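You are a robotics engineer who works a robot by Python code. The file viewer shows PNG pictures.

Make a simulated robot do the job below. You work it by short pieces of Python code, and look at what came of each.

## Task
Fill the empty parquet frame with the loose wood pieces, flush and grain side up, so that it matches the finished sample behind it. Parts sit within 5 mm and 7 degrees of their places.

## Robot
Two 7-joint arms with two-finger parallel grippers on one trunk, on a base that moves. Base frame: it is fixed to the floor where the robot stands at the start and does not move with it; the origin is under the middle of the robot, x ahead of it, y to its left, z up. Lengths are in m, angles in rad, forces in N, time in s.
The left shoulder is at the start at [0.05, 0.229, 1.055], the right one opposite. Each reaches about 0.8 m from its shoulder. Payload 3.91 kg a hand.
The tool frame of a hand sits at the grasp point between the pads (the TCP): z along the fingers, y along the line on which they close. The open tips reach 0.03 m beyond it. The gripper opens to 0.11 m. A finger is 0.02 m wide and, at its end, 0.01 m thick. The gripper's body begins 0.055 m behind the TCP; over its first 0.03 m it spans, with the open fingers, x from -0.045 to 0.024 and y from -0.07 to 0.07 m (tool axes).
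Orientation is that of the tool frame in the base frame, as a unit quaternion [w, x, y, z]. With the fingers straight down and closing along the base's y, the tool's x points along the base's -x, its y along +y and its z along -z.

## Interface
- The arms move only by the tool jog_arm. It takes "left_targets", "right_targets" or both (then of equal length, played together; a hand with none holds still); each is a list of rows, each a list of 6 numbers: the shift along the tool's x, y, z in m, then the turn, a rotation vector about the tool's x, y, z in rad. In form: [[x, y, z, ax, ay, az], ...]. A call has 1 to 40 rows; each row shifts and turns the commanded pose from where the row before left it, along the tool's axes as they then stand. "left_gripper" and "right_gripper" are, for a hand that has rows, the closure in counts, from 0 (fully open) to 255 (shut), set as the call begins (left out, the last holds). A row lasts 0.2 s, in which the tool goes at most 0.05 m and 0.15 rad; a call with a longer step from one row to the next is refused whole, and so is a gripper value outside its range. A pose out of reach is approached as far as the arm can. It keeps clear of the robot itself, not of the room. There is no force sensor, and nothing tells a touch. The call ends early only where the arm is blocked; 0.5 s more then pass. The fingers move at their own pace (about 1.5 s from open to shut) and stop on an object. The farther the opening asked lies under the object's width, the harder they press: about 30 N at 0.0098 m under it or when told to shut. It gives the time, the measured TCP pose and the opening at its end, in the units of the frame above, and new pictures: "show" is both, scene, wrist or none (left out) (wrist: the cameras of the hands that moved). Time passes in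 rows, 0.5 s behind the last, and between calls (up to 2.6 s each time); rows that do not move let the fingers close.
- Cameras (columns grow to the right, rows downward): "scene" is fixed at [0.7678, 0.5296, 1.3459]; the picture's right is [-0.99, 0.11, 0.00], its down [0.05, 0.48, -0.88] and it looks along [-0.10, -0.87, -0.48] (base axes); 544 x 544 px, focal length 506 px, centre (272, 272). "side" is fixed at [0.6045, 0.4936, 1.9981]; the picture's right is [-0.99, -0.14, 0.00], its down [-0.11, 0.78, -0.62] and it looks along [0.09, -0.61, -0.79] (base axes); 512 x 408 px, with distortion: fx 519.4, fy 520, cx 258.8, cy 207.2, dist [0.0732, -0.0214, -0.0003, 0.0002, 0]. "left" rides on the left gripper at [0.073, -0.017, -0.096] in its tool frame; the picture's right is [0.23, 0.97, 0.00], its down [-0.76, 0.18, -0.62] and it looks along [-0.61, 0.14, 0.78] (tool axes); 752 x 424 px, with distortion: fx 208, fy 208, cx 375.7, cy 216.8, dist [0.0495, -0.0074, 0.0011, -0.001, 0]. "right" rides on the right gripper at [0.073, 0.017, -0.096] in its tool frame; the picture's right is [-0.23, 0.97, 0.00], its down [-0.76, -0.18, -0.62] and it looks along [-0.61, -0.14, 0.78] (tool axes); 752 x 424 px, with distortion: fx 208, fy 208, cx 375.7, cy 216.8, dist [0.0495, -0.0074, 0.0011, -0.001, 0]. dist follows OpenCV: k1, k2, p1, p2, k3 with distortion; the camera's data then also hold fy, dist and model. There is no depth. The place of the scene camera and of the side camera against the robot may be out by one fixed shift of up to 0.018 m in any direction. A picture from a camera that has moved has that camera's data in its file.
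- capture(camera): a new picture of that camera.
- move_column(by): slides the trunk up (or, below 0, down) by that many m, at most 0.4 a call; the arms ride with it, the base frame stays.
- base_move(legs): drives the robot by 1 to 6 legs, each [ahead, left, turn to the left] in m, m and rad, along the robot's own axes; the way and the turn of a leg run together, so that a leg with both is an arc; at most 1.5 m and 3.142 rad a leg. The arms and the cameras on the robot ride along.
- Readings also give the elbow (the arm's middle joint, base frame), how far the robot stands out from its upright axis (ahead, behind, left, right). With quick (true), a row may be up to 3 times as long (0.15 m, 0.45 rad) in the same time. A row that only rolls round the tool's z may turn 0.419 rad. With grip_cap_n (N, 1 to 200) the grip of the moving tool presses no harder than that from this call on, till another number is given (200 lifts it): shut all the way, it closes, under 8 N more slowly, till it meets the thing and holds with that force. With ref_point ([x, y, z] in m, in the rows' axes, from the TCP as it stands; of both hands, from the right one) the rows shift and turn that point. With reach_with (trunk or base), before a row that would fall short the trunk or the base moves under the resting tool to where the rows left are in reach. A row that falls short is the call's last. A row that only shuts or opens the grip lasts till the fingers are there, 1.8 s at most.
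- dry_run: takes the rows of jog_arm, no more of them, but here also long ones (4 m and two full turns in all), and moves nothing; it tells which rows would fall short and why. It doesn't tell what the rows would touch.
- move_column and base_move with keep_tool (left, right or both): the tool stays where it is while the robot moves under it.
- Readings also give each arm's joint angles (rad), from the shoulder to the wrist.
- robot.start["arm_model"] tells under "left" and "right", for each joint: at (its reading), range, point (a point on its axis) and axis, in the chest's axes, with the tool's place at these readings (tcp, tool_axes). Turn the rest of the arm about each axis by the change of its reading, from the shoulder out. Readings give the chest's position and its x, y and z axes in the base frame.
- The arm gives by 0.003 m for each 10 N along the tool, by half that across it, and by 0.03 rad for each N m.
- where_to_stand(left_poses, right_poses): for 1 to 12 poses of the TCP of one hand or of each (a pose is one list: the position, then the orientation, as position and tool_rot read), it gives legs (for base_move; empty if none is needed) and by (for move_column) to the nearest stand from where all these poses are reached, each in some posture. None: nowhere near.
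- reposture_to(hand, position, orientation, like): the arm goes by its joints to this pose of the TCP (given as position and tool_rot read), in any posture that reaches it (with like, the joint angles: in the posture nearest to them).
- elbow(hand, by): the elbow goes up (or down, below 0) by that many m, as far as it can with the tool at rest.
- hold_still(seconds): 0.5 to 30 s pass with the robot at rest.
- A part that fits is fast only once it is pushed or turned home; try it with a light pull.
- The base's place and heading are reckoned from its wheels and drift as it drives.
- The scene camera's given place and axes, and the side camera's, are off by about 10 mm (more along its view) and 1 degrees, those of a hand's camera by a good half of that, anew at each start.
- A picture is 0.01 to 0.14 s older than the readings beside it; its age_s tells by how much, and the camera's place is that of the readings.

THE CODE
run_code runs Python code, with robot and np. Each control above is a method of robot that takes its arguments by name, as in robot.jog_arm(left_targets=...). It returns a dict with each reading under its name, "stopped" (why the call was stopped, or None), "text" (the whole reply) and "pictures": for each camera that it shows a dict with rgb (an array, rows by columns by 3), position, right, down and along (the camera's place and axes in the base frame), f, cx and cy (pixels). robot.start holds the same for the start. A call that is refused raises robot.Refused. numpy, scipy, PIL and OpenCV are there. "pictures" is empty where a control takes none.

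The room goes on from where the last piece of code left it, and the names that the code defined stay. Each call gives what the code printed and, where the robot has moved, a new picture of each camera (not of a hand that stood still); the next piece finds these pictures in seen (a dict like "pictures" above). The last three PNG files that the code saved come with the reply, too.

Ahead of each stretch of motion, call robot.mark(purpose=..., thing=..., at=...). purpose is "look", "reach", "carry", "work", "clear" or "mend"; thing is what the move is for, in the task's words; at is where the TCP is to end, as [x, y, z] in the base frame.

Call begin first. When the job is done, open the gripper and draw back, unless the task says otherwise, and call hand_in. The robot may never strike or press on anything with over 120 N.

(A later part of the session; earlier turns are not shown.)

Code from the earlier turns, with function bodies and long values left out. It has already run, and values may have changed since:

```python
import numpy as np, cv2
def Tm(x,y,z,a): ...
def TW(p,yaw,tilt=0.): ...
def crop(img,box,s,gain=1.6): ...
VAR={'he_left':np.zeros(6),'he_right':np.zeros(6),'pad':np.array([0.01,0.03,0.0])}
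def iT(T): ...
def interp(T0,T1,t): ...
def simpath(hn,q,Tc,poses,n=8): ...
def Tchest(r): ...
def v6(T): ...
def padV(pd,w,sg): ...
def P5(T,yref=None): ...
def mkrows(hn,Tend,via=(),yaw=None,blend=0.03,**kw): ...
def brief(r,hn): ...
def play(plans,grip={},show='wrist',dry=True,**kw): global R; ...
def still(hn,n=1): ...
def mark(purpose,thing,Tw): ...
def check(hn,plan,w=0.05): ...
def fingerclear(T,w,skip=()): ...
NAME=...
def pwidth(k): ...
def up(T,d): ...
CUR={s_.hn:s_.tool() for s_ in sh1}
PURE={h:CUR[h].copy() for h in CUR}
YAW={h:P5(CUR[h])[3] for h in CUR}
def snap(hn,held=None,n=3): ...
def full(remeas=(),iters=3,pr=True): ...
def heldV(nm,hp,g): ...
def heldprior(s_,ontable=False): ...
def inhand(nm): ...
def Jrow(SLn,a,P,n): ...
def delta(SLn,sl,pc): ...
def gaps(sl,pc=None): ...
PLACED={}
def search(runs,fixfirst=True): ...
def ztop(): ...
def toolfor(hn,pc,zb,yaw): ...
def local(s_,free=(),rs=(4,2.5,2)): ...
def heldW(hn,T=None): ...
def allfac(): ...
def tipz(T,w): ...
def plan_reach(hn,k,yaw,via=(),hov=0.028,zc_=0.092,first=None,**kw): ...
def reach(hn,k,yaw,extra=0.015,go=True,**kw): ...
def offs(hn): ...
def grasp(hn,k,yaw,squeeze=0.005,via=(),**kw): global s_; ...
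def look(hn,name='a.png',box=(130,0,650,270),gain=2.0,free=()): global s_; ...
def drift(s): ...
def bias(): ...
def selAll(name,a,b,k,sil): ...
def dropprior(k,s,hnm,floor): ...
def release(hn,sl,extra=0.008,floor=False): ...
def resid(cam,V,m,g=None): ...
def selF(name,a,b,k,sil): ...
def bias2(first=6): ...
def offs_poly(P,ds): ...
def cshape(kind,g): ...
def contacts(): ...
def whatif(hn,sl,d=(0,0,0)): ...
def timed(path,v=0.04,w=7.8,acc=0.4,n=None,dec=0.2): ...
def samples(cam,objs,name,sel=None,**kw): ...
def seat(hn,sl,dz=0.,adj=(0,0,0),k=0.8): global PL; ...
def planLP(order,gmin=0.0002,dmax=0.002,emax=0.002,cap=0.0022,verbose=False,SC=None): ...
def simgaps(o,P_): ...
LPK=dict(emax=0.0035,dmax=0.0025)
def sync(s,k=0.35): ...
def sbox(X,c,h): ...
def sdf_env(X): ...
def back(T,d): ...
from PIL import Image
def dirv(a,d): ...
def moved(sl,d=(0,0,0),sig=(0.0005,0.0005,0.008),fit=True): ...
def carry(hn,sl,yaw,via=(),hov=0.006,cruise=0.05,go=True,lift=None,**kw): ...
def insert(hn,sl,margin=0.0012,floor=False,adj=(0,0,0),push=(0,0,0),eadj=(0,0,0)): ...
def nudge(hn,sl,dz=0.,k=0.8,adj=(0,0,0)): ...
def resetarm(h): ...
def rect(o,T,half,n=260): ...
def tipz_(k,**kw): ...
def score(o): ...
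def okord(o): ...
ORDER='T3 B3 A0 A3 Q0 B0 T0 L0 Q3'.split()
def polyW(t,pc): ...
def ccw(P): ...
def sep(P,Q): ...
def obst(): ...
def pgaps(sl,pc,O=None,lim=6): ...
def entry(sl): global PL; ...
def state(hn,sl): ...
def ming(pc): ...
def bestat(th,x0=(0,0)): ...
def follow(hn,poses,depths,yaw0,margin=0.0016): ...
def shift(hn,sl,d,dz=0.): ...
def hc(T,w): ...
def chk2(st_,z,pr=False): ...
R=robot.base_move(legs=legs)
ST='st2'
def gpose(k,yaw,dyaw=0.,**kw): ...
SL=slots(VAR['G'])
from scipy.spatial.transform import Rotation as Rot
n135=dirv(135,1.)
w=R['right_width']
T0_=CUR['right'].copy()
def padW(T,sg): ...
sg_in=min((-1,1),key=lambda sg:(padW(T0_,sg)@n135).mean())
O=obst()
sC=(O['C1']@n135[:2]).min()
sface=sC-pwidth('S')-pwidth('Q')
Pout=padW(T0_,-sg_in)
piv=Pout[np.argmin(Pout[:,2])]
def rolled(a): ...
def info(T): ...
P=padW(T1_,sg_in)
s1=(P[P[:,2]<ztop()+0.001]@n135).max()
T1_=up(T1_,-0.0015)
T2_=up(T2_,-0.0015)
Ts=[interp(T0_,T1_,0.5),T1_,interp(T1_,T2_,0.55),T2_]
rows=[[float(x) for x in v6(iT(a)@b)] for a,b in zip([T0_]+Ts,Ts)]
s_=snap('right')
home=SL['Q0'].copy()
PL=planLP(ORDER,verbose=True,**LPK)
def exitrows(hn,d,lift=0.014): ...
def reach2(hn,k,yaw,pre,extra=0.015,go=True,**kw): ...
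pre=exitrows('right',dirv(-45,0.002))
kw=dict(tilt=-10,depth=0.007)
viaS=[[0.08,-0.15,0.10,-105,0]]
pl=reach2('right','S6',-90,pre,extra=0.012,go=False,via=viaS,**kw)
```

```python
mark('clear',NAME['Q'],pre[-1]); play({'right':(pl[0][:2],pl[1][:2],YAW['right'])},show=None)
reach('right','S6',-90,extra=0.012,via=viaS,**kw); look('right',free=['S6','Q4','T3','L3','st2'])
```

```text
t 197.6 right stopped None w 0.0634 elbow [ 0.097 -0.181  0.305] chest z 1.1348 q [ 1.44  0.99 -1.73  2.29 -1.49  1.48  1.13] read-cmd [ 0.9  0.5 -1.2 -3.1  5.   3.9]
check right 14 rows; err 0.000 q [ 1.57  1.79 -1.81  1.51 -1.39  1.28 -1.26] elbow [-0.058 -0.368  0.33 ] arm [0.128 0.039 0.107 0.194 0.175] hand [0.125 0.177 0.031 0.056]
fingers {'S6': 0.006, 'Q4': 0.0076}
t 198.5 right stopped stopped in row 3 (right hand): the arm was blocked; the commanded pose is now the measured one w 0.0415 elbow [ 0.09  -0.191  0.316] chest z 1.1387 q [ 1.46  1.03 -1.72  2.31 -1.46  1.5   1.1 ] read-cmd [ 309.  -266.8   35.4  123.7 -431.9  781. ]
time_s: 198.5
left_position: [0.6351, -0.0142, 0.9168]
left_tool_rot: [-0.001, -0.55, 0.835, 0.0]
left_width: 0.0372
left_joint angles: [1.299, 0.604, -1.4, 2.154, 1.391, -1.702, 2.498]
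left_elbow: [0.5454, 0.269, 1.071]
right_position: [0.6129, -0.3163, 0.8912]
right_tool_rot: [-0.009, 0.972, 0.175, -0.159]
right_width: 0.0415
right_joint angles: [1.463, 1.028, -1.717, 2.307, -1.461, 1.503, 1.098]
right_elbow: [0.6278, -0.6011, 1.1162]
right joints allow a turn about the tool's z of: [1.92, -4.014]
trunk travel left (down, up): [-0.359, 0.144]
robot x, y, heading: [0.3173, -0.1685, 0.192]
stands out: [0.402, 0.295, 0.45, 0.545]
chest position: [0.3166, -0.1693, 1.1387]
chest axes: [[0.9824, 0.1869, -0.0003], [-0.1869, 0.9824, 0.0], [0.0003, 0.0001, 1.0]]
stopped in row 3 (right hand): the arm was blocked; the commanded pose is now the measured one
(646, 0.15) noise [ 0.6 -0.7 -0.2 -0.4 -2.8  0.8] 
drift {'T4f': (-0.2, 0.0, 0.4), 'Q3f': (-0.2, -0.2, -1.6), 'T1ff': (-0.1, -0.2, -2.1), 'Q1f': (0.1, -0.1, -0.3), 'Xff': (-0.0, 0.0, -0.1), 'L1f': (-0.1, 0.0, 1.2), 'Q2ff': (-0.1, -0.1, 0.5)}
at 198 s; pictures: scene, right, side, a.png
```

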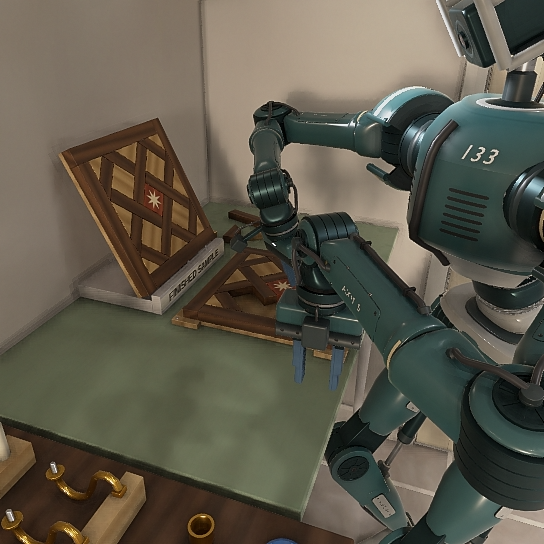

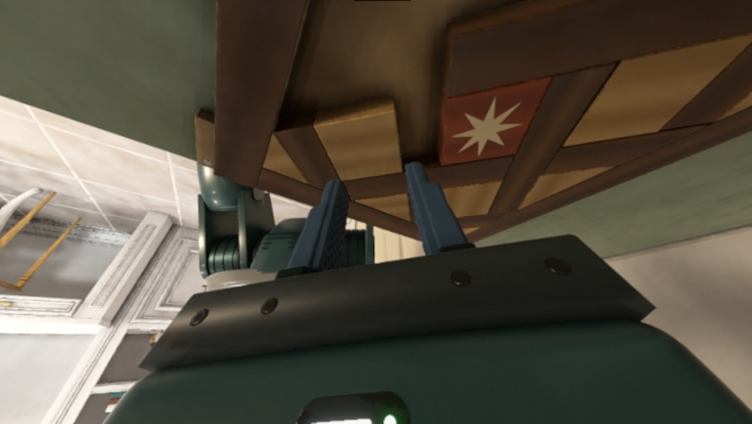

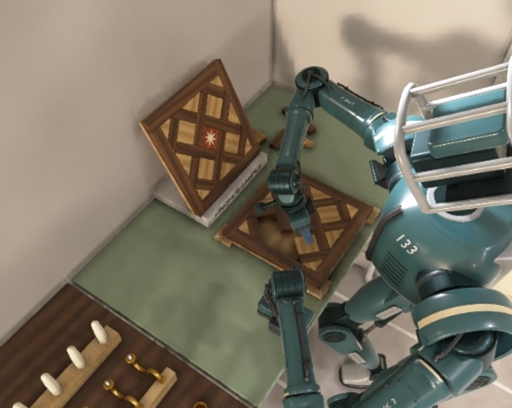

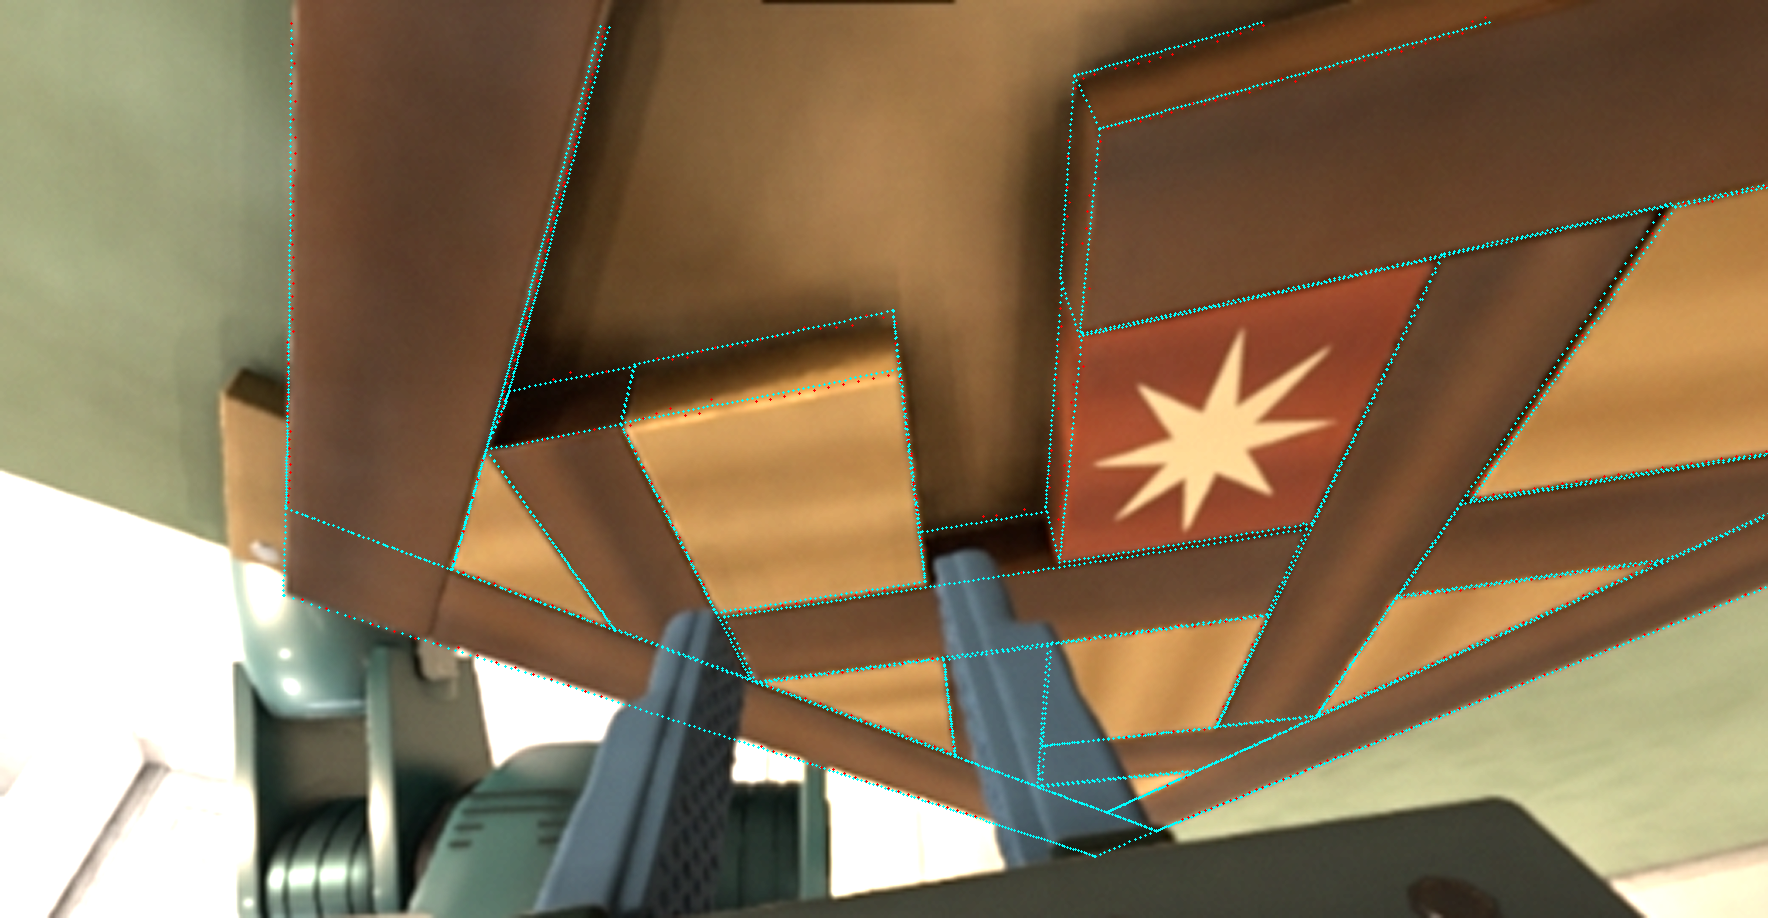

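```python
CUR['right']=pl[1][1]; YAW['right']=-135.
p2,_=plan_reach('right','S6',-90,via=viaS,**kw); print((np.array(p2[0][:5])*1e3).round(1)); print(np.array([P5(T) for T in p2[1][:6]]).round(3))
Tc=iT(Tm(*VAR[ST]))@Tchest(R); q=np.array([1.44,0.99,-1.73,2.29,-1.49,1.48,1.13])
for T in p2[1][:7]:
    q,e,cl=simpath('right',q,Tc,[T],1); print(q.round(2),'%.4f'%e,cl.round(2))
resetarm('right'); s_.pure=PURE['right'].copy(); print(P5(CUR['right'],-135),YAW)
a=robot.capture(camera='scene')['pictures']['scene']['rgb']; b=robot.capture(camera='side')['pictures']['side']['rgb']
Image.fromarray(np.hstack([crop(a,(200,60,520,540),2.2,1.5),np.vstack([crop(b,(200,40,480,400),2.2,1.3),np.zeros((1056-792,616,3),np.uint8)])])).save('c.png')
```

```text
[[ -5.7   1.7 -14.9  -7.2   3.3  -4.4]
 [ -9.6  31.3  -4.4 -25.7  36.8 -64.8]
 [-13.2  39.7   0.1 -27.5  47.6 -84.5]
 [-16.5  38.5   0.5 -23.   48.2 -85.3]
 [-19.7  36.9   0.5 -18.4  48.7 -85.8]]
[[  -0.052    0.064    0.09  -134.612   18.327]
 [  -0.035    0.036    0.095 -130.62    15.94 ]
 [  -0.013    0.001    0.096 -125.528   12.882]
 [   0.009   -0.035    0.097 -120.471    9.828]
 [   0.031   -0.07     0.098 -115.448    6.778]
 [   0.053   -0.106    0.099 -110.458    3.73 ]]
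[ 1.46  1.   -1.72  2.3  -1.46  1.5   1.13] 0.0000 [0.24 0.24 0.17 0.22 0.19]
[ 1.48  1.12 -1.72  2.35 -1.49  1.53  0.99] 0.0000 [0.26 0.21 0.19 0.24 0.19]
[ 1.49  1.29 -1.73  2.39 -1.56  1.54  0.78] 0.0000 [0.28 0.16 0.23 0.24 0.2 ]
[ 1.5   1.47 -1.73  2.41 -1.61  1.54  0.54] 0.0000 [0.31 0.12 0.22 0.24 0.2 ]
[ 1.51  1.64 -1.73  2.4  -1.66  1.52  0.27] 0.0000 [0.3  0.08 0.21 0.23 0.2 ]
[ 1.51  1.79 -1.73  2.35 -1.67  1.48 -0.  ] 0.0000 [0.29 0.06 0.2  0.22 0.2 ]
[ 1.52  1.9  -1.72  2.27 -1.66  1.43 -0.28] 0.0000 [0.27 0.04 0.18 0.22 0.2 ]
[  -0.04816795    0.05842873    0.09133902 -134.2417283    17.88127588] {'left': np.float64(92.87218492847109), 'right': np.float64(-134.24172830048036)}
at 198 s; pictures: c.png
```

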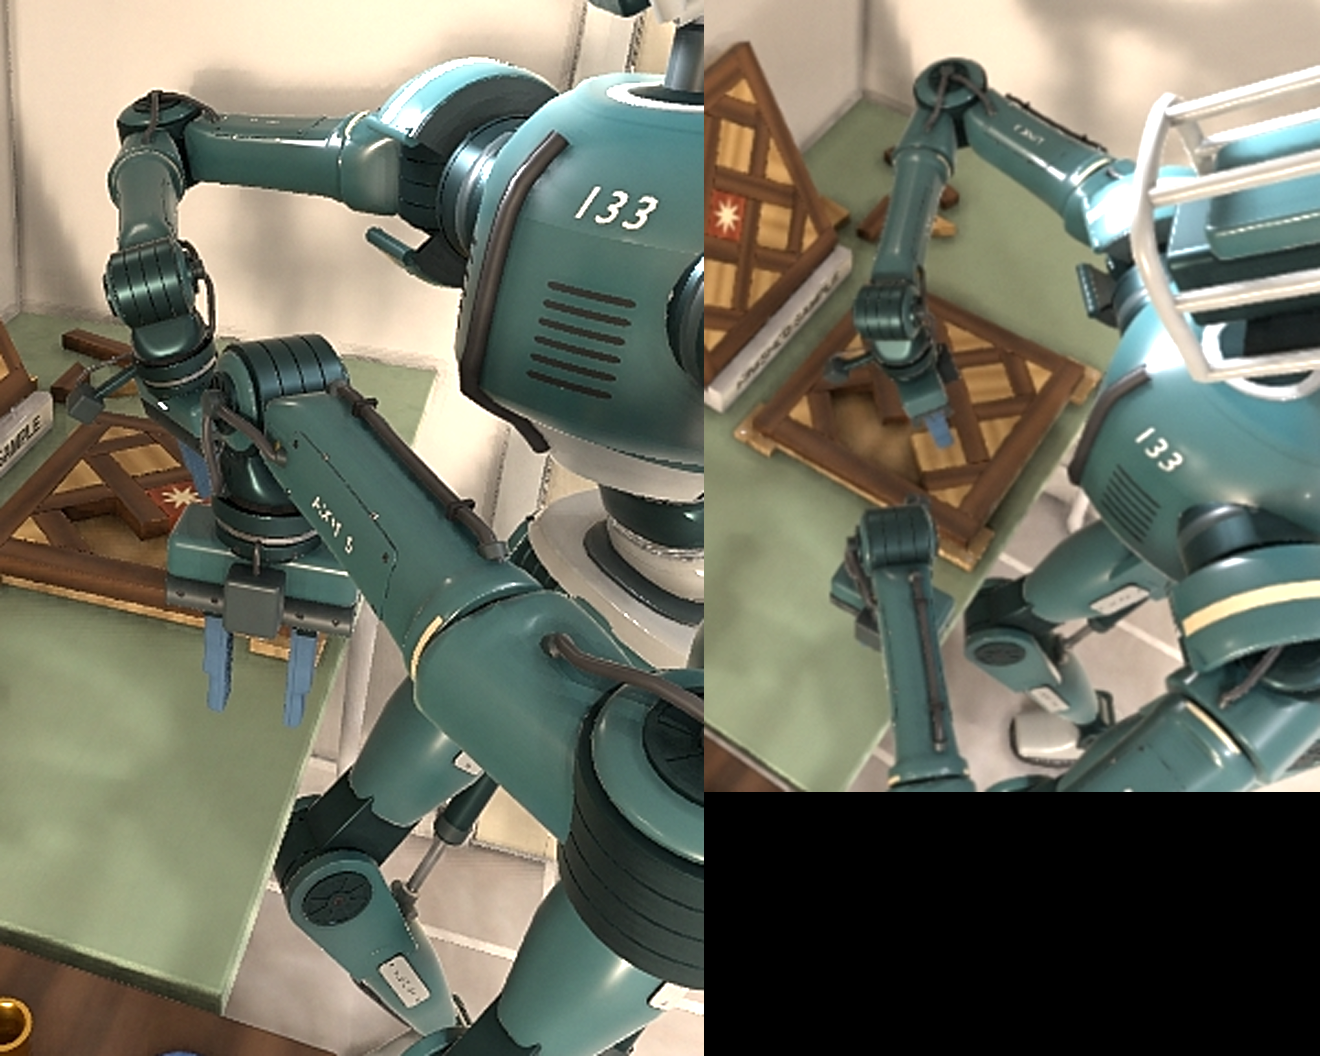

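```python
RV=dict(v=0.036,acc=0.25)
def plan_reach(hn,k,yaw,via=(),hov=0.028,zc_=0.092,first=None,**kw):
    Tg,y=gpose(k,yaw,**kw); Th=up(Tg,hov); p0=P5(CUR[hn],YAW[hn]); p1=P5(Th,y)
    v=[np.r_[p0[:2],max(zc_,p0[2]+0.02),p0[3:]]] if p0[2]<zc_-0.005 and first is None else ([] if first is None else [first])
    pl=mkrows(hn,Th,via=v+list(via)+[np.r_[p1[:2],max(zc_,p1[2]+0.015),p1[3:]]],yaw=y,blend=0.025,**RV); return pl,Tg
viaS=[[0.05,-0.01,0.10,-125,10],[0.11,-0.16,0.10,-103,0]]
pl=reach('right','S6',-90,extra=0.012,go=False,via=viaS,**kw); print((np.array(pl[0][:6])*1e3).round(1)); d=robot.dry_run(right_targets=pl[0])['text']; print(d); assert 'every row' in d
assert np.linalg.norm(pl[0][1][:3])<0.022
reach('right','S6',-90,extra=0.012,via=viaS,**kw); look('right',free=['S6','Q4','T3','L3','st2'])
```

```text
check right 16 rows; err 0.000 q [ 1.56  1.79 -1.82  1.51 -1.38  1.26 -1.26] elbow [-0.057 -0.368  0.334] arm [0.128 0.044 0.107 0.194 0.175] hand [0.125 0.177 0.031 0.054]
fingers {'S6': 0.006, 'Q4': 0.0076}
[[  1.    8.7  -1.7  -8.2   9.3 -10.7]
 [  1.8  17.5  -3.2 -11.7  18.8 -22.9]
 [  2.2  26.4  -4.4 -14.4  28.4 -35.2]
 [  1.9  35.3  -5.3 -16.   38.2 -47.6]
 [ -4.7  35.1  -3.  -16.1  38.3 -58.9]
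 [-18.8  30.3   1.4 -17.1  35.3 -82. ]]
every row is in reach
check right 16 rows; err 0.000 q [ 1.56  1.79 -1.82  1.51 -1.38  1.26 -1.26] elbow [-0.057 -0.368  0.334] arm [0.128 0.044 0.107 0.194 0.175] hand [0.125 0.177 0.031 0.054]
fingers {'S6': 0.006, 'Q4': 0.0076}
t 201.9 right stopped None w 0.0415 elbow [-0.054 -0.367  0.338] chest z 1.1373 q [ 1.49  1.78 -1.76  1.51 -1.37  1.25 -1.26] read-cmd [ 0.6  0.2 -1.3  0.7 -2.1 -2.8]
(229, 0.11) noise [ 0.8  0.2  0.4  1.5  0.1 -4.3]
at 202 s; pictures: scene, right, side, a.png
```

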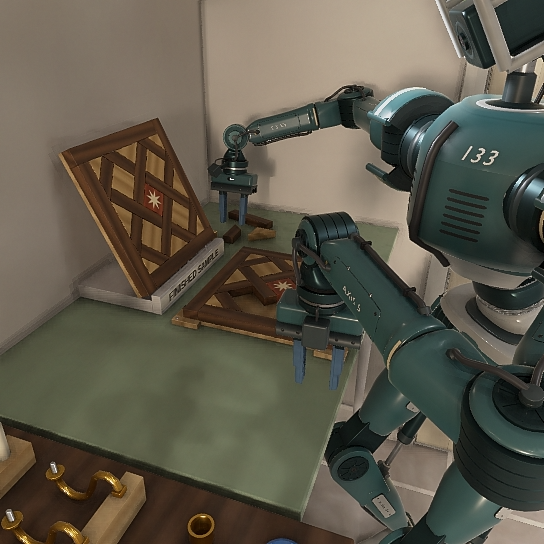

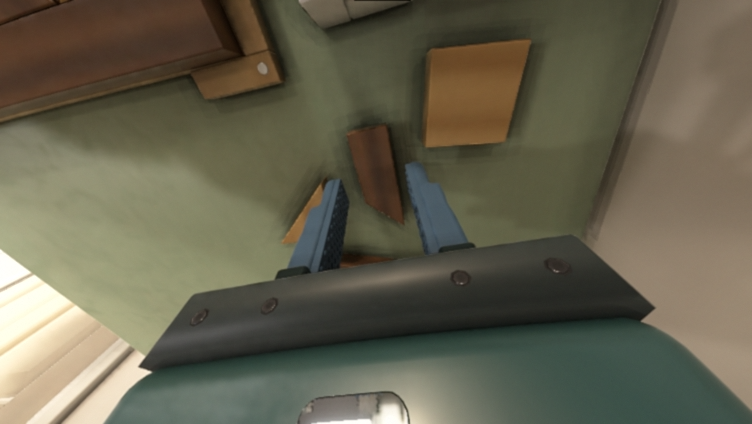

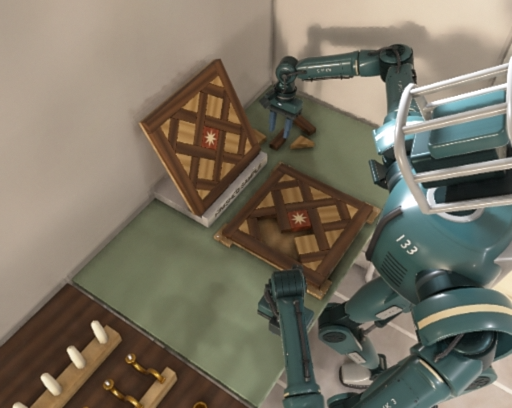

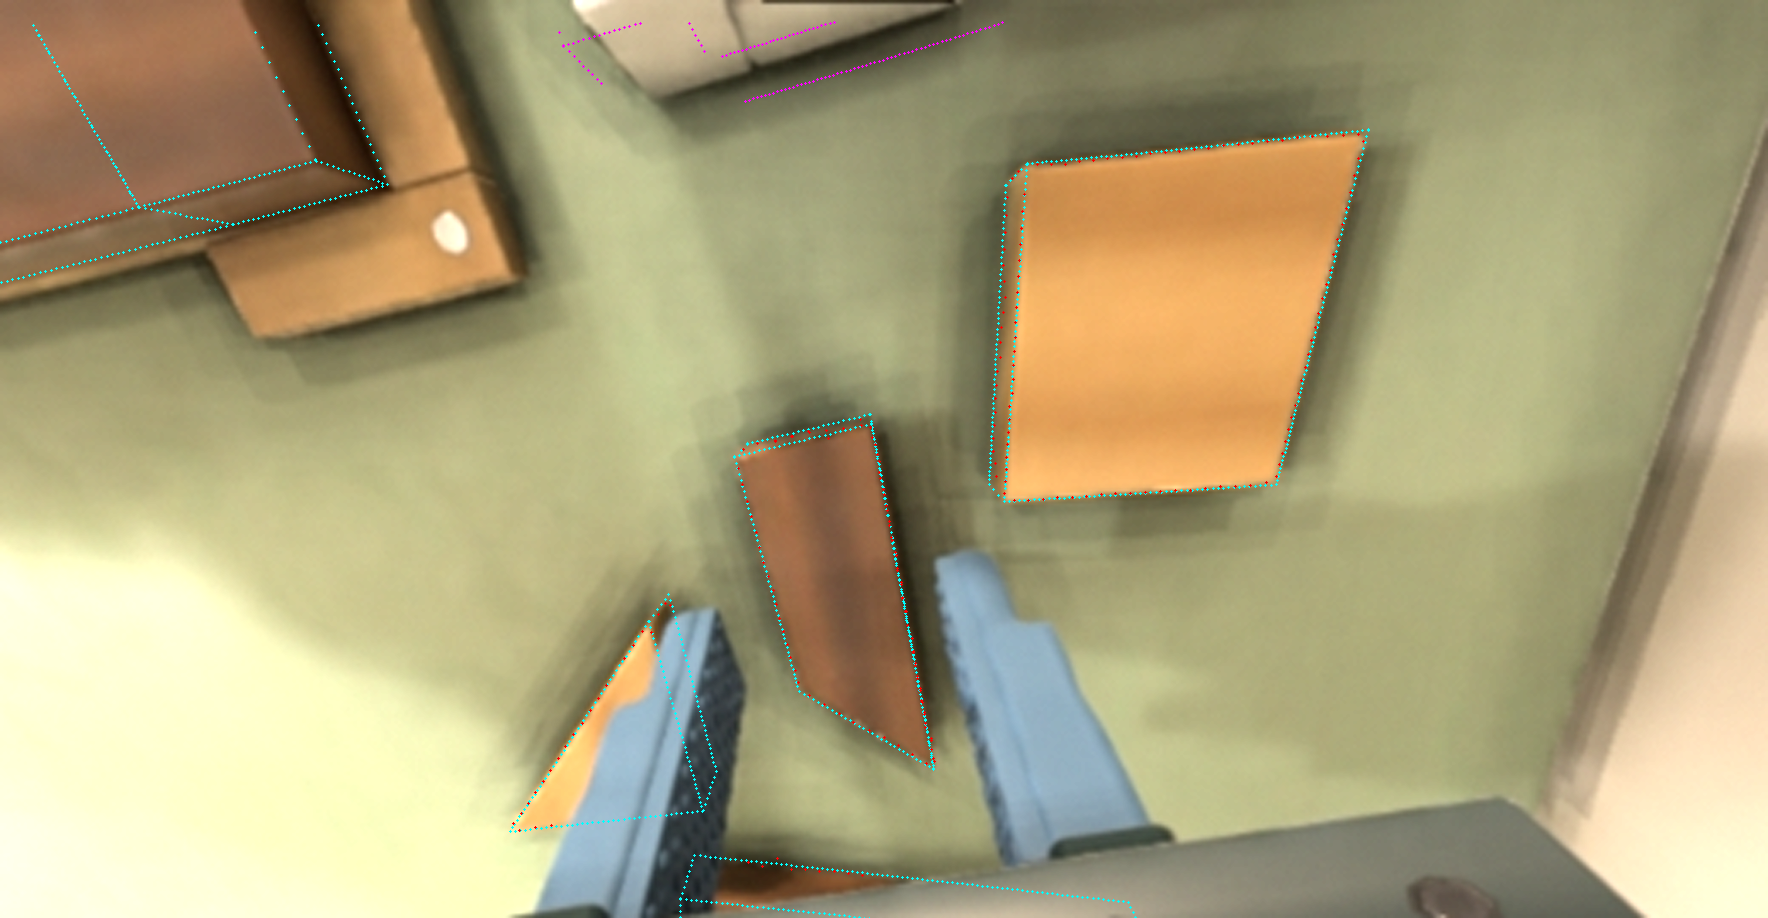

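```python
grasp('right','S6',-90,**kw)
viaB=[[0.12,-0.17,0.10,-118,-10],[0.07,0.0,0.10,-180,-10]]
pl=carry('right','B0',-225,via=viaB,go=False,acc=0.3); print(robot.dry_run(right_targets=pl[0])['text']); print(gaps('B0',PL['B0'][0])); print((np.array(pl[0][:4])*1e3).round(1))
```

```text
arm error now [-0.03 -0.1   0.08] [-0.3 -0.   5.4]
fingers {'S6': 0.0062, 'Q4': 0.0075}
t 202.9 right stopped None w 0.0415 elbow [-0.05  -0.361  0.341] chest z 1.1373 q [ 1.45  1.75 -1.82  1.48 -1.34  1.16 -1.29] read-cmd [ 0.5 -0.3  0.   1.1 -3.5 -2.7]
t 203.5 right stopped None w 0.0287 elbow [-0.05  -0.363  0.337] chest z 1.1373 q [ 1.45  1.75 -1.82  1.48 -1.34  1.16 -1.29] read-cmd [ 0.3 -0.8  0.2  1.1 -3.4 -2.6]
(227, 0.12) in hand pos [ 4.75 -0.08 35.88] x-axis [-0.9854  0.0007 -0.1704] z-axis [ 0.1704  0.0001 -0.9854] width 0.0291
arm error now [-0.1   0.03  0.03] [-2.4 -0.2  4.8]
clear {'B0': 1.7, 'T0': 2.0, 'L0': 1.0, 'Q3': 1.3}
entry offset [ 6.8 -2.7] {'F1': 3.09, 'A0': 3.37, 'Q0': 3.09}
entry {'A0': [3.37, 3.44], 'Q0': [3.08, 3.17], 'F1': [3.09, 3.09]}
check right 23 rows; err 0.000 q [ 1.37  0.83 -1.65  2.36 -1.86  1.67  2.97] elbow [ 0.101 -0.137  0.292] arm [0.129 0.033 0.102 0.18  0.158] hand [0.125 0.177 0.025 0.06 ]
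piece passes {}
every row is in reach
{'A0': [0.49, 0.56], 'Q0': [0.2, 0.28], 'F1': [0.39, 0.39]}
[[  2.   -0.  -11.3  -0.    0.   -0. ]
 [  4.4  -0.5 -22.6  -0.4   0.    2.4]
 [ 17.9 -19.2 -13.7 -16.5   0.2  93.7]
 [ 18.3 -28.2   1.8 -22.6   0.2 128.5]]
at 204 s; pictures: scene, right, side, b.png
```

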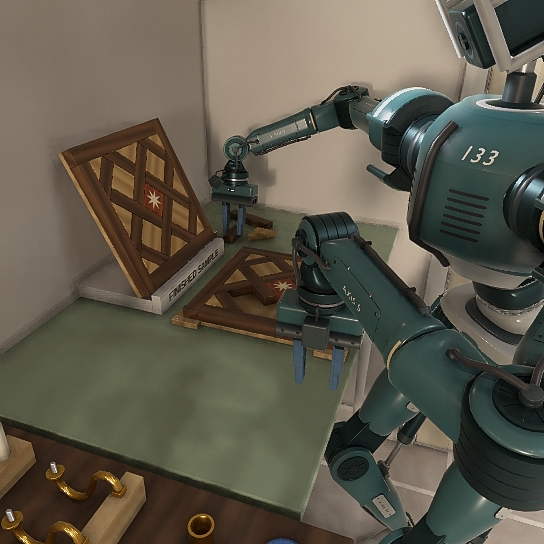

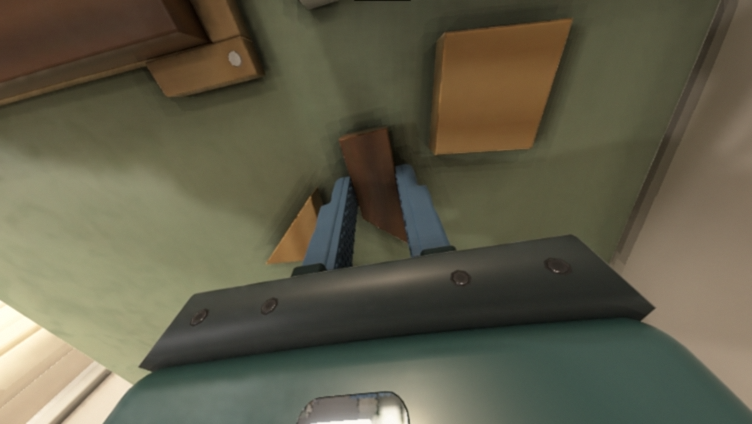

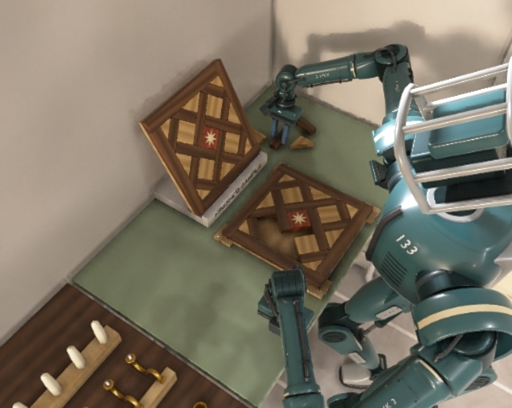

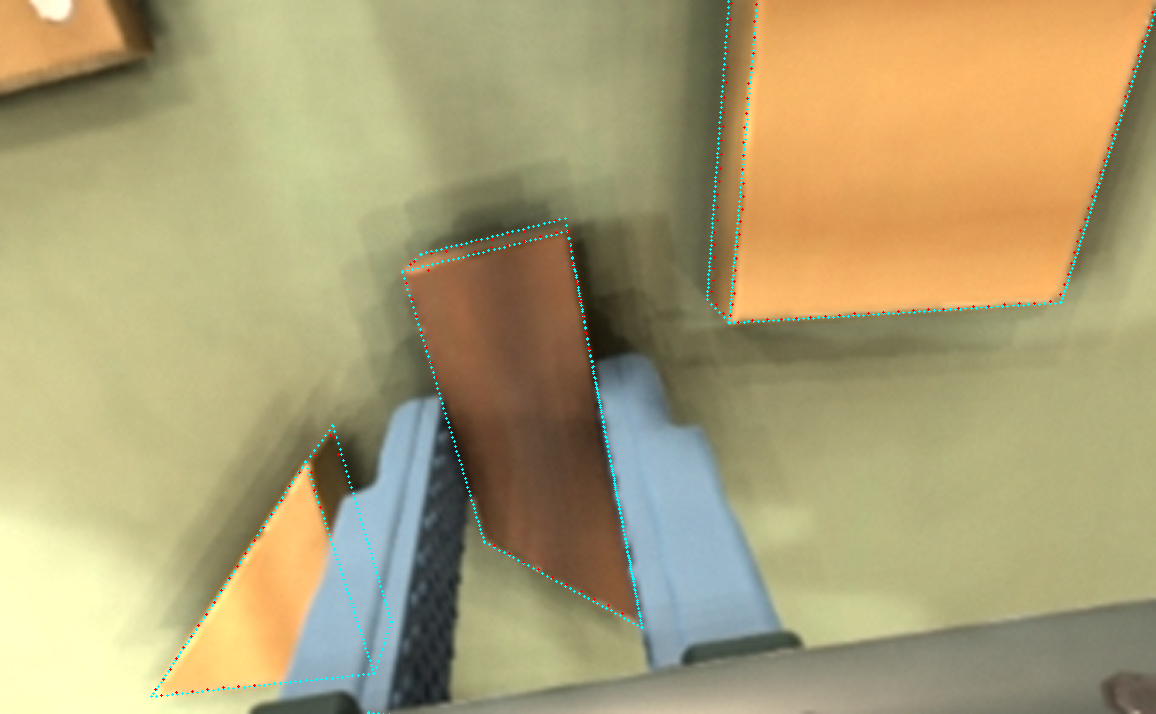

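```python
Tf=toolfor('right',PL['B0'][0]+[0,0,-0.01],ztop()-0.012,-225)
d=robot.dry_run(right_targets=pl[0]+[[float(x) for x in v6(iT(pl[1][-1])@Tf)]])['text']; print(d); assert 'every row' in d
carry('right','B0',-225,via=viaB,acc=0.3); look('right',free=list(PLACED.values())+['st2'],gain=1.6); sync(s_); state('right','B0')
```

```text
every row is in reach
clear {'B0': 1.7, 'T0': 2.0, 'L0': 1.0, 'Q3': 1.3}
entry offset [ 6.8 -2.7] {'F1': 3.09, 'A0': 3.37, 'Q0': 3.09}
entry {'A0': [3.37, 3.44], 'Q0': [3.08, 3.17], 'F1': [3.09, 3.09]}
check right 23 rows; err 0.000 q [ 1.37  0.83 -1.65  2.36 -1.86  1.67  2.97] elbow [ 0.101 -0.137  0.292] arm [0.129 0.033 0.102 0.18  0.158] hand [0.125 0.177 0.025 0.06 ]
piece passes {}
t 207.8 right stopped stopped in row 16 (right hand): the arm was blocked; the commanded pose is now the measured one w 0.0287 elbow [ 0.019 -0.312  0.322] chest z 1.1279 q [ 1.45  1.48 -1.67  2.4  -1.92  1.42  1.52] read-cmd [ 149.     2.5   16.3  153.     8.4 -851.5]
time_s: 207.8
left_position: [0.6347, -0.0151, 0.9046]
left_tool_rot: [-0.001, -0.55, 0.835, -0.001]
left_width: 0.0372
left_joint angles: [1.292, 0.602, -1.396, 2.155, 1.388, -1.705, 2.499]
left_elbow: [0.5459, 0.2705, 1.0568]
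right_position: [0.6917, -0.432, 0.8894]
right_tool_rot: [0.016, 0.978, -0.186, 0.089]
right_width: 0.0287
right_joint angles: [1.45, 1.485, -1.67, 2.398, -1.922, 1.417, 1.515]
right_elbow: [0.511, -0.6779, 1.1221]
right joints allow a turn about the tool's z of: [1.396, -4.538]
trunk travel left (down, up): [-0.348, 0.155]
robot x, y, heading: [0.3174, -0.1686, 0.192]
stands out: [0.401, 0.295, 0.45, 0.598]
chest position: [0.3157, -0.1675, 1.1279]
chest axes: [[0.9824, 0.1869, 0.0002], [-0.1869, 0.9824, -0.0001], [-0.0002, 0.0001, 1.0]]
stopped in row 16 (right hand): the arm was blocked; the commanded pose is now the measured one
(447, 0.13) noise [ 0.4  0.7 -0.3  1.3  1.  -1. ] in hand pos [ 4.74 -0.1  35.9 ] x-axis [-0.9854  0.0011 -0.1702] z-axis [ 0.1702  0.     -0.9854]
drift {'T1ff': (-0.1, -0.2, -1.0), 'Q1f': (-0.1, -0.0, 2.7), 'T2ff': (-0.1, 0.0, 1.5), 'S4f': (0.2, -0.2, 14.9), 'S5f': (0.1, 0.1, -3.0)}
arm error now [ 105.47 -104.06    9.05] [ -1.8 -11.4 865.2]
vis-cmd [  97.5    3.6   10.9  153.7    9.3 -851.5] bottom-rim 15.6 tips-rim 27.8 tilt [-0.0105 -0.0031] {'A0': [-16.03, -41.89], 'Q0': [-16.1, 32.54], 'F1': [111.28, 147.95]} 
   outline {'L2': -18.55, 'Q2': -4.92, 'L3': -54.06, 'T3': -24.32, 'B3': -3.42}
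at 208 s; pictures: scene, right, left, side, a.png
```

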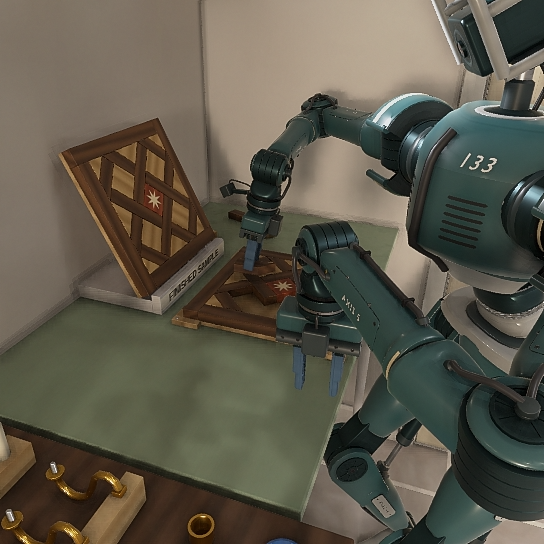

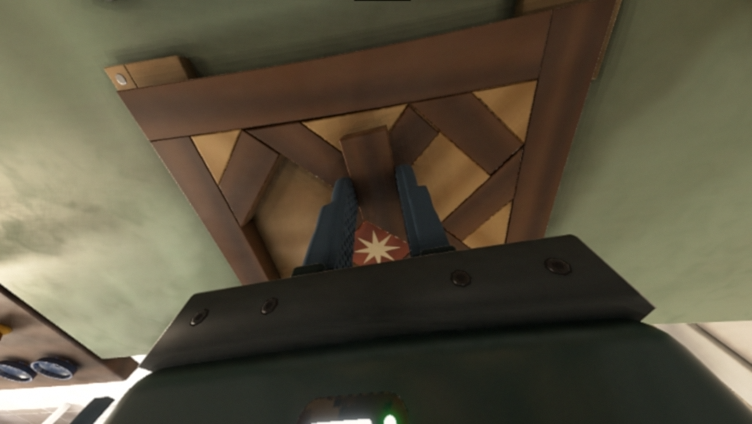

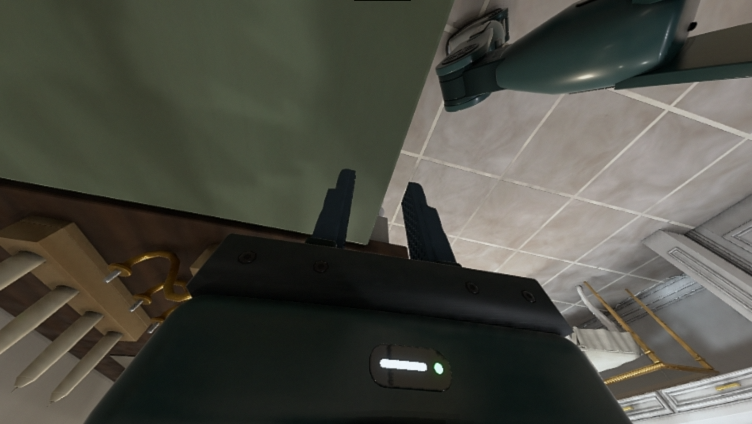

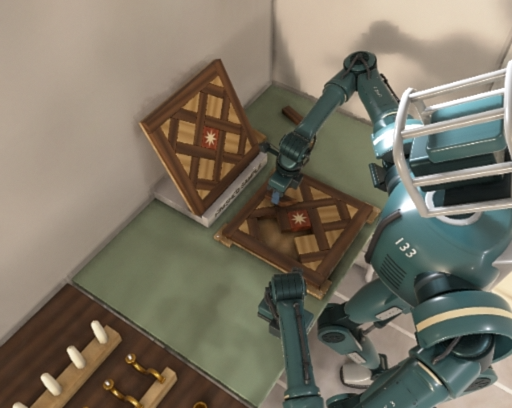

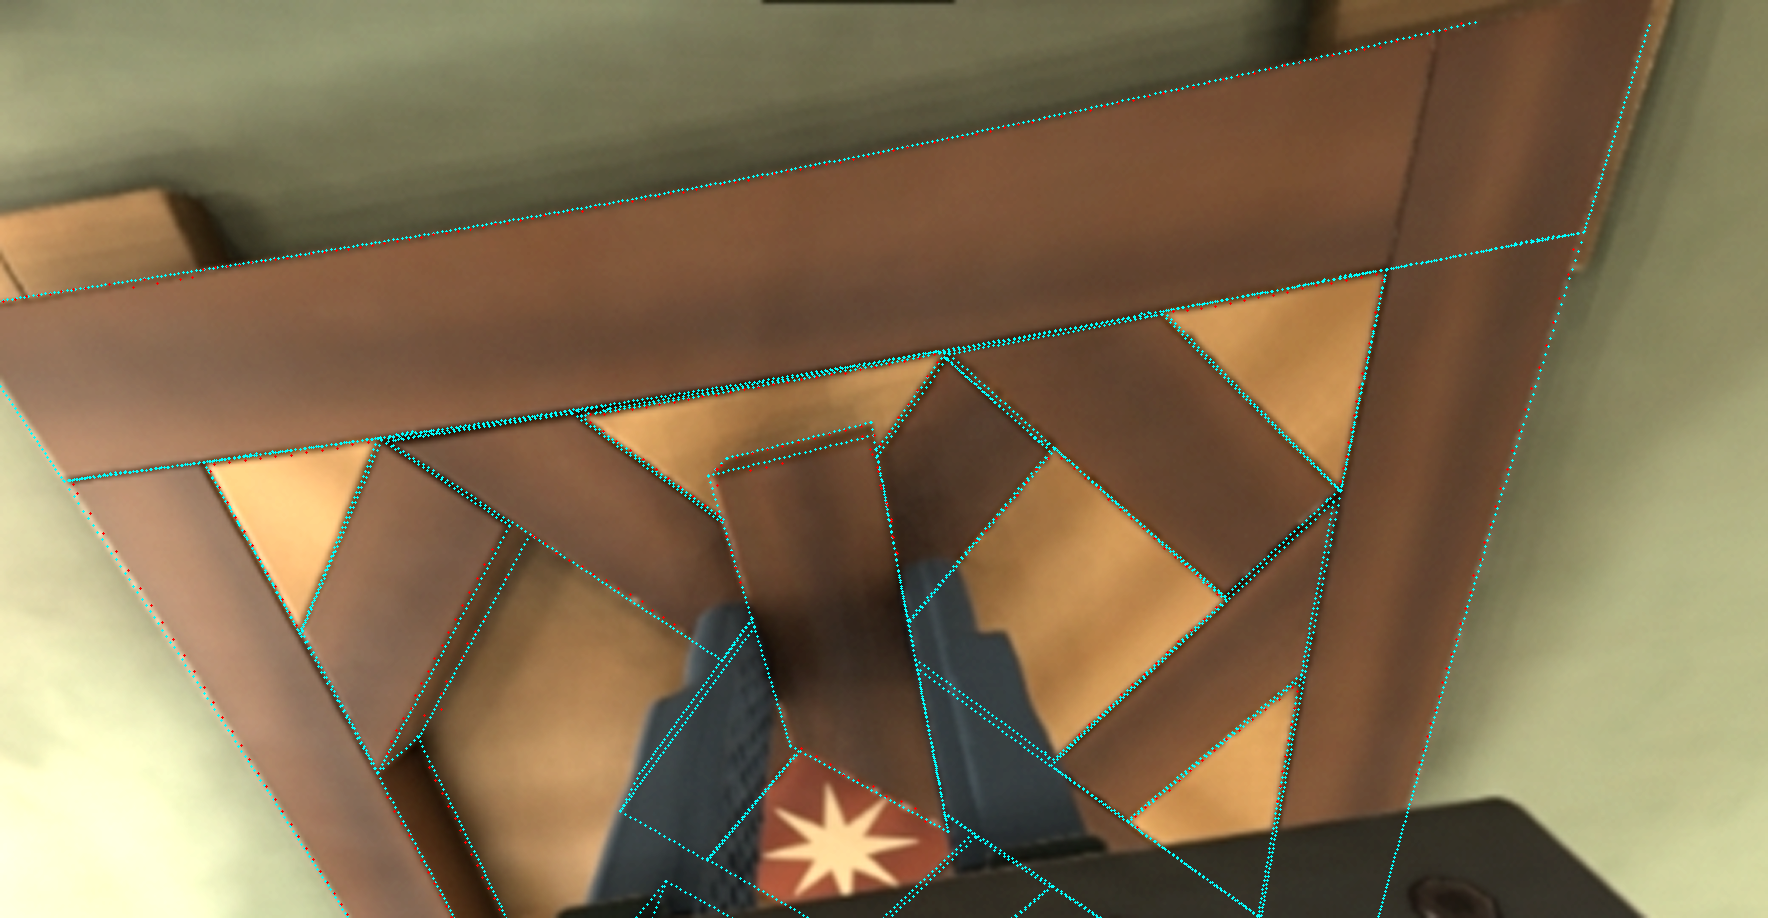

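```python
YAW['right']=-176.; resetarm('right'); s_.pure=PURE['right'].copy(); sync(s_); print(P5(CUR['right'],YAW['right']))
def qpath(hn,pl):
    Tc=iT(Tm(*VAR[ST]))@Tchest(R); q=np.array(R[hn+'_joint angles']); Q=[q]
    for T in pl[1]: q,e,_=simpath(hn,q,Tc,[T],1); Q.append(q)
    return np.array(Q)
def retime(hn,pl,qmax=0.13):
    Q=qpath(hn,pl); P=[CUR[hn]]+list(pl[1]); dq=np.abs(np.diff(Q,axis=0)).max(1); cost=np.maximum(1,dq/qmax)
    cost=np.maximum(cost,np.convolve(np.r_[cost[0],cost,cost[-1]],[1/3]*3,'valid')); t=np.r_[0,np.cumsum(cost)]; n=int(np.ceil(t[-1]-0.05)); Ts=[]
    for x in np.linspace(0,t[-1],n+1)[1:]:
        i=min(np.searchsorted(t,x,'right')-1,len(cost)-1); Ts.append(interp(P[i],P[i+1],min(1,(x-t[i])/cost[i])))
    print('retime',len(cost),'->',n,'max dq %.2f'%dq.max(),'j4 max %.2f'%Q[:,3].max(),'j7 %.2f %.2f'%(Q[:,6].min(),Q[:,6].max()))
    return ([[float(x) for x in v6(iT(a)@b)] for a,b in zip([CUR[hn]]+Ts,Ts)],Ts,pl[2])
p0=P5(CUR['right'],YAW['right'])
pl=carry('right','B0',-225,lift=p0+[0.002,0.03,0.006,-8,0],via=[[0.055,0.075,0.098,-203,-10]],go=False,acc=0.25,v=0.03); Q=qpath('right',pl); print(Q.round(2)); pl=retime('right',pl); print(robot.dry_run(right_targets=pl[0])['text'])
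```

```text
arm error now [0. 0. 0.] [ 0.2 -0.2  0.3]
[   0.07226737   -0.01239636    0.08927901 -175.41609829  -10.39871015]
clear {'B0': 1.8, 'T0': 2.0, 'L0': 1.0, 'Q3': 1.3}
entry offset [ 6.8 -2.6] {'F1': 3.05, 'A0': 3.27, 'Q0': 3.16}
entry {'A0': [3.27, 3.34], 'Q0': [3.2, 3.16], 'F1': [3.05, 3.05]}
check right 11 rows; err 0.000 q [ 1.39  0.85 -1.64  2.37 -1.83  1.68  2.97] elbow [ 0.101 -0.137  0.288] arm [0.234 0.12  0.15  0.192 0.182] hand [0.251 0.429 0.129 0.12 ]
piece passes {}
[[ 1.45  1.48 -1.67  2.4  -1.92  1.42  1.52]
 [ 1.46  1.46 -1.66  2.39 -1.91  1.43  1.56]
 [ 1.46  1.39 -1.65  2.37 -1.9   1.47  1.67]
 [ 1.47  1.31 -1.65  2.34 -1.89  1.51  1.82]
 [ 1.47  1.2  -1.64  2.32 -1.87  1.56  2.02]
 [ 1.47  1.1  -1.63  2.29 -1.84  1.6   2.22]
 [ 1.46  1.02 -1.62  2.31 -1.82  1.64  2.45]
 [ 1.45  0.96 -1.61  2.35 -1.8   1.67  2.67]
 [ 1.44  0.9  -1.61  2.37 -1.78  1.7   2.84]
 [ 1.42  0.85 -1.61  2.38 -1.78  1.7   2.96]
 [ 1.4   0.85 -1.63  2.38 -1.81  1.69  2.97]
 [ 1.39  0.85 -1.64  2.37 -1.83  1.68  2.97]]
retime 11 -> 15 max dq 0.23 j4 max 2.40 j7 1.51 2.97
every row is in reach
at 208 s; pictures: scene, side
```

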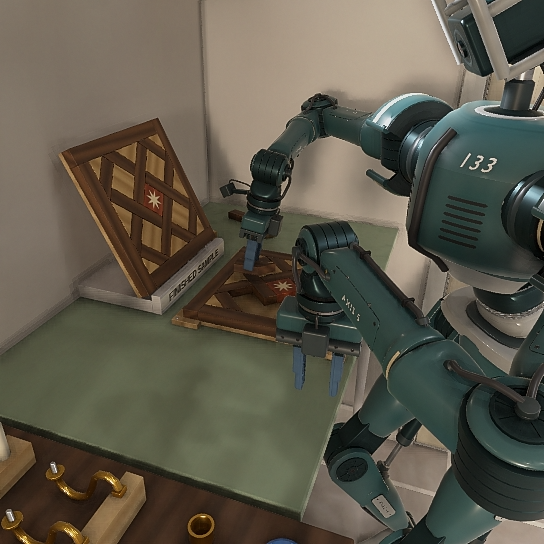

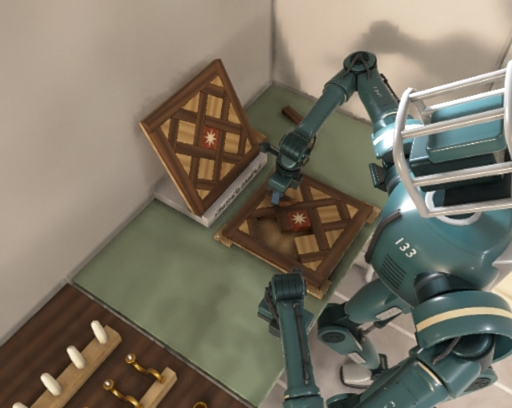

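```python
mark('carry',NAME['S'],up(pl[1][-1],-0.016)); play({'right':pl})
assert R['stopped'] is None
look('right',free=list(PLACED.values())+['st2'],gain=1.6); sync(s_); state('right','B0')
```

```text
t 211.2 right stopped None w 0.0287 elbow [ 0.103 -0.138  0.284] chest z 1.1254 q [ 1.39  0.84 -1.63  2.37 -1.83  1.69  2.97] read-cmd [-1.5 -0.5  1.7 -1.7  2.3 -0.8]
(565, 0.15) noise [ 0.8  0.5 -0.1  2.8  0.1  1.7] in hand pos [ 4.68 -0.13 35.81] x-axis [-0.9853  0.0005 -0.1706] z-axis [ 0.1706 -0.0004 -0.9853]
drift {'T4f': (0.0, 0.3, 0.3), 'Q3f': (-0.2, 0.2, 0.1), 'L4f': (-0.1, -0.1, 1.9), 'Xff': (-0.1, 0.1, 3.8), 'L1f': (0.0, 0.2, -7.3), 'S5f': (0.1, 0.1, -3.2), 'Q2ff': (-0.1, -0.2, 1.1)}
arm error now [-0.05 -0.04 -0.55] [ 0.1 -0.8 -0.6]
vis-cmd [-0.1  0.1  0.4  0.6  0.5  0.7] bottom-rim 4.5 tips-rim 16.8 tilt [-0.0019  0.0008] {'A0': [3.26, 3.37], 'Q0': [4.65, 4.33], 'F1': [3.04, 2.98]} 
   outline {'F1': 2.98, 'A0': 3.27, 'Q0': 4.35}
at 211 s; pictures: scene, right, side, a.png
```

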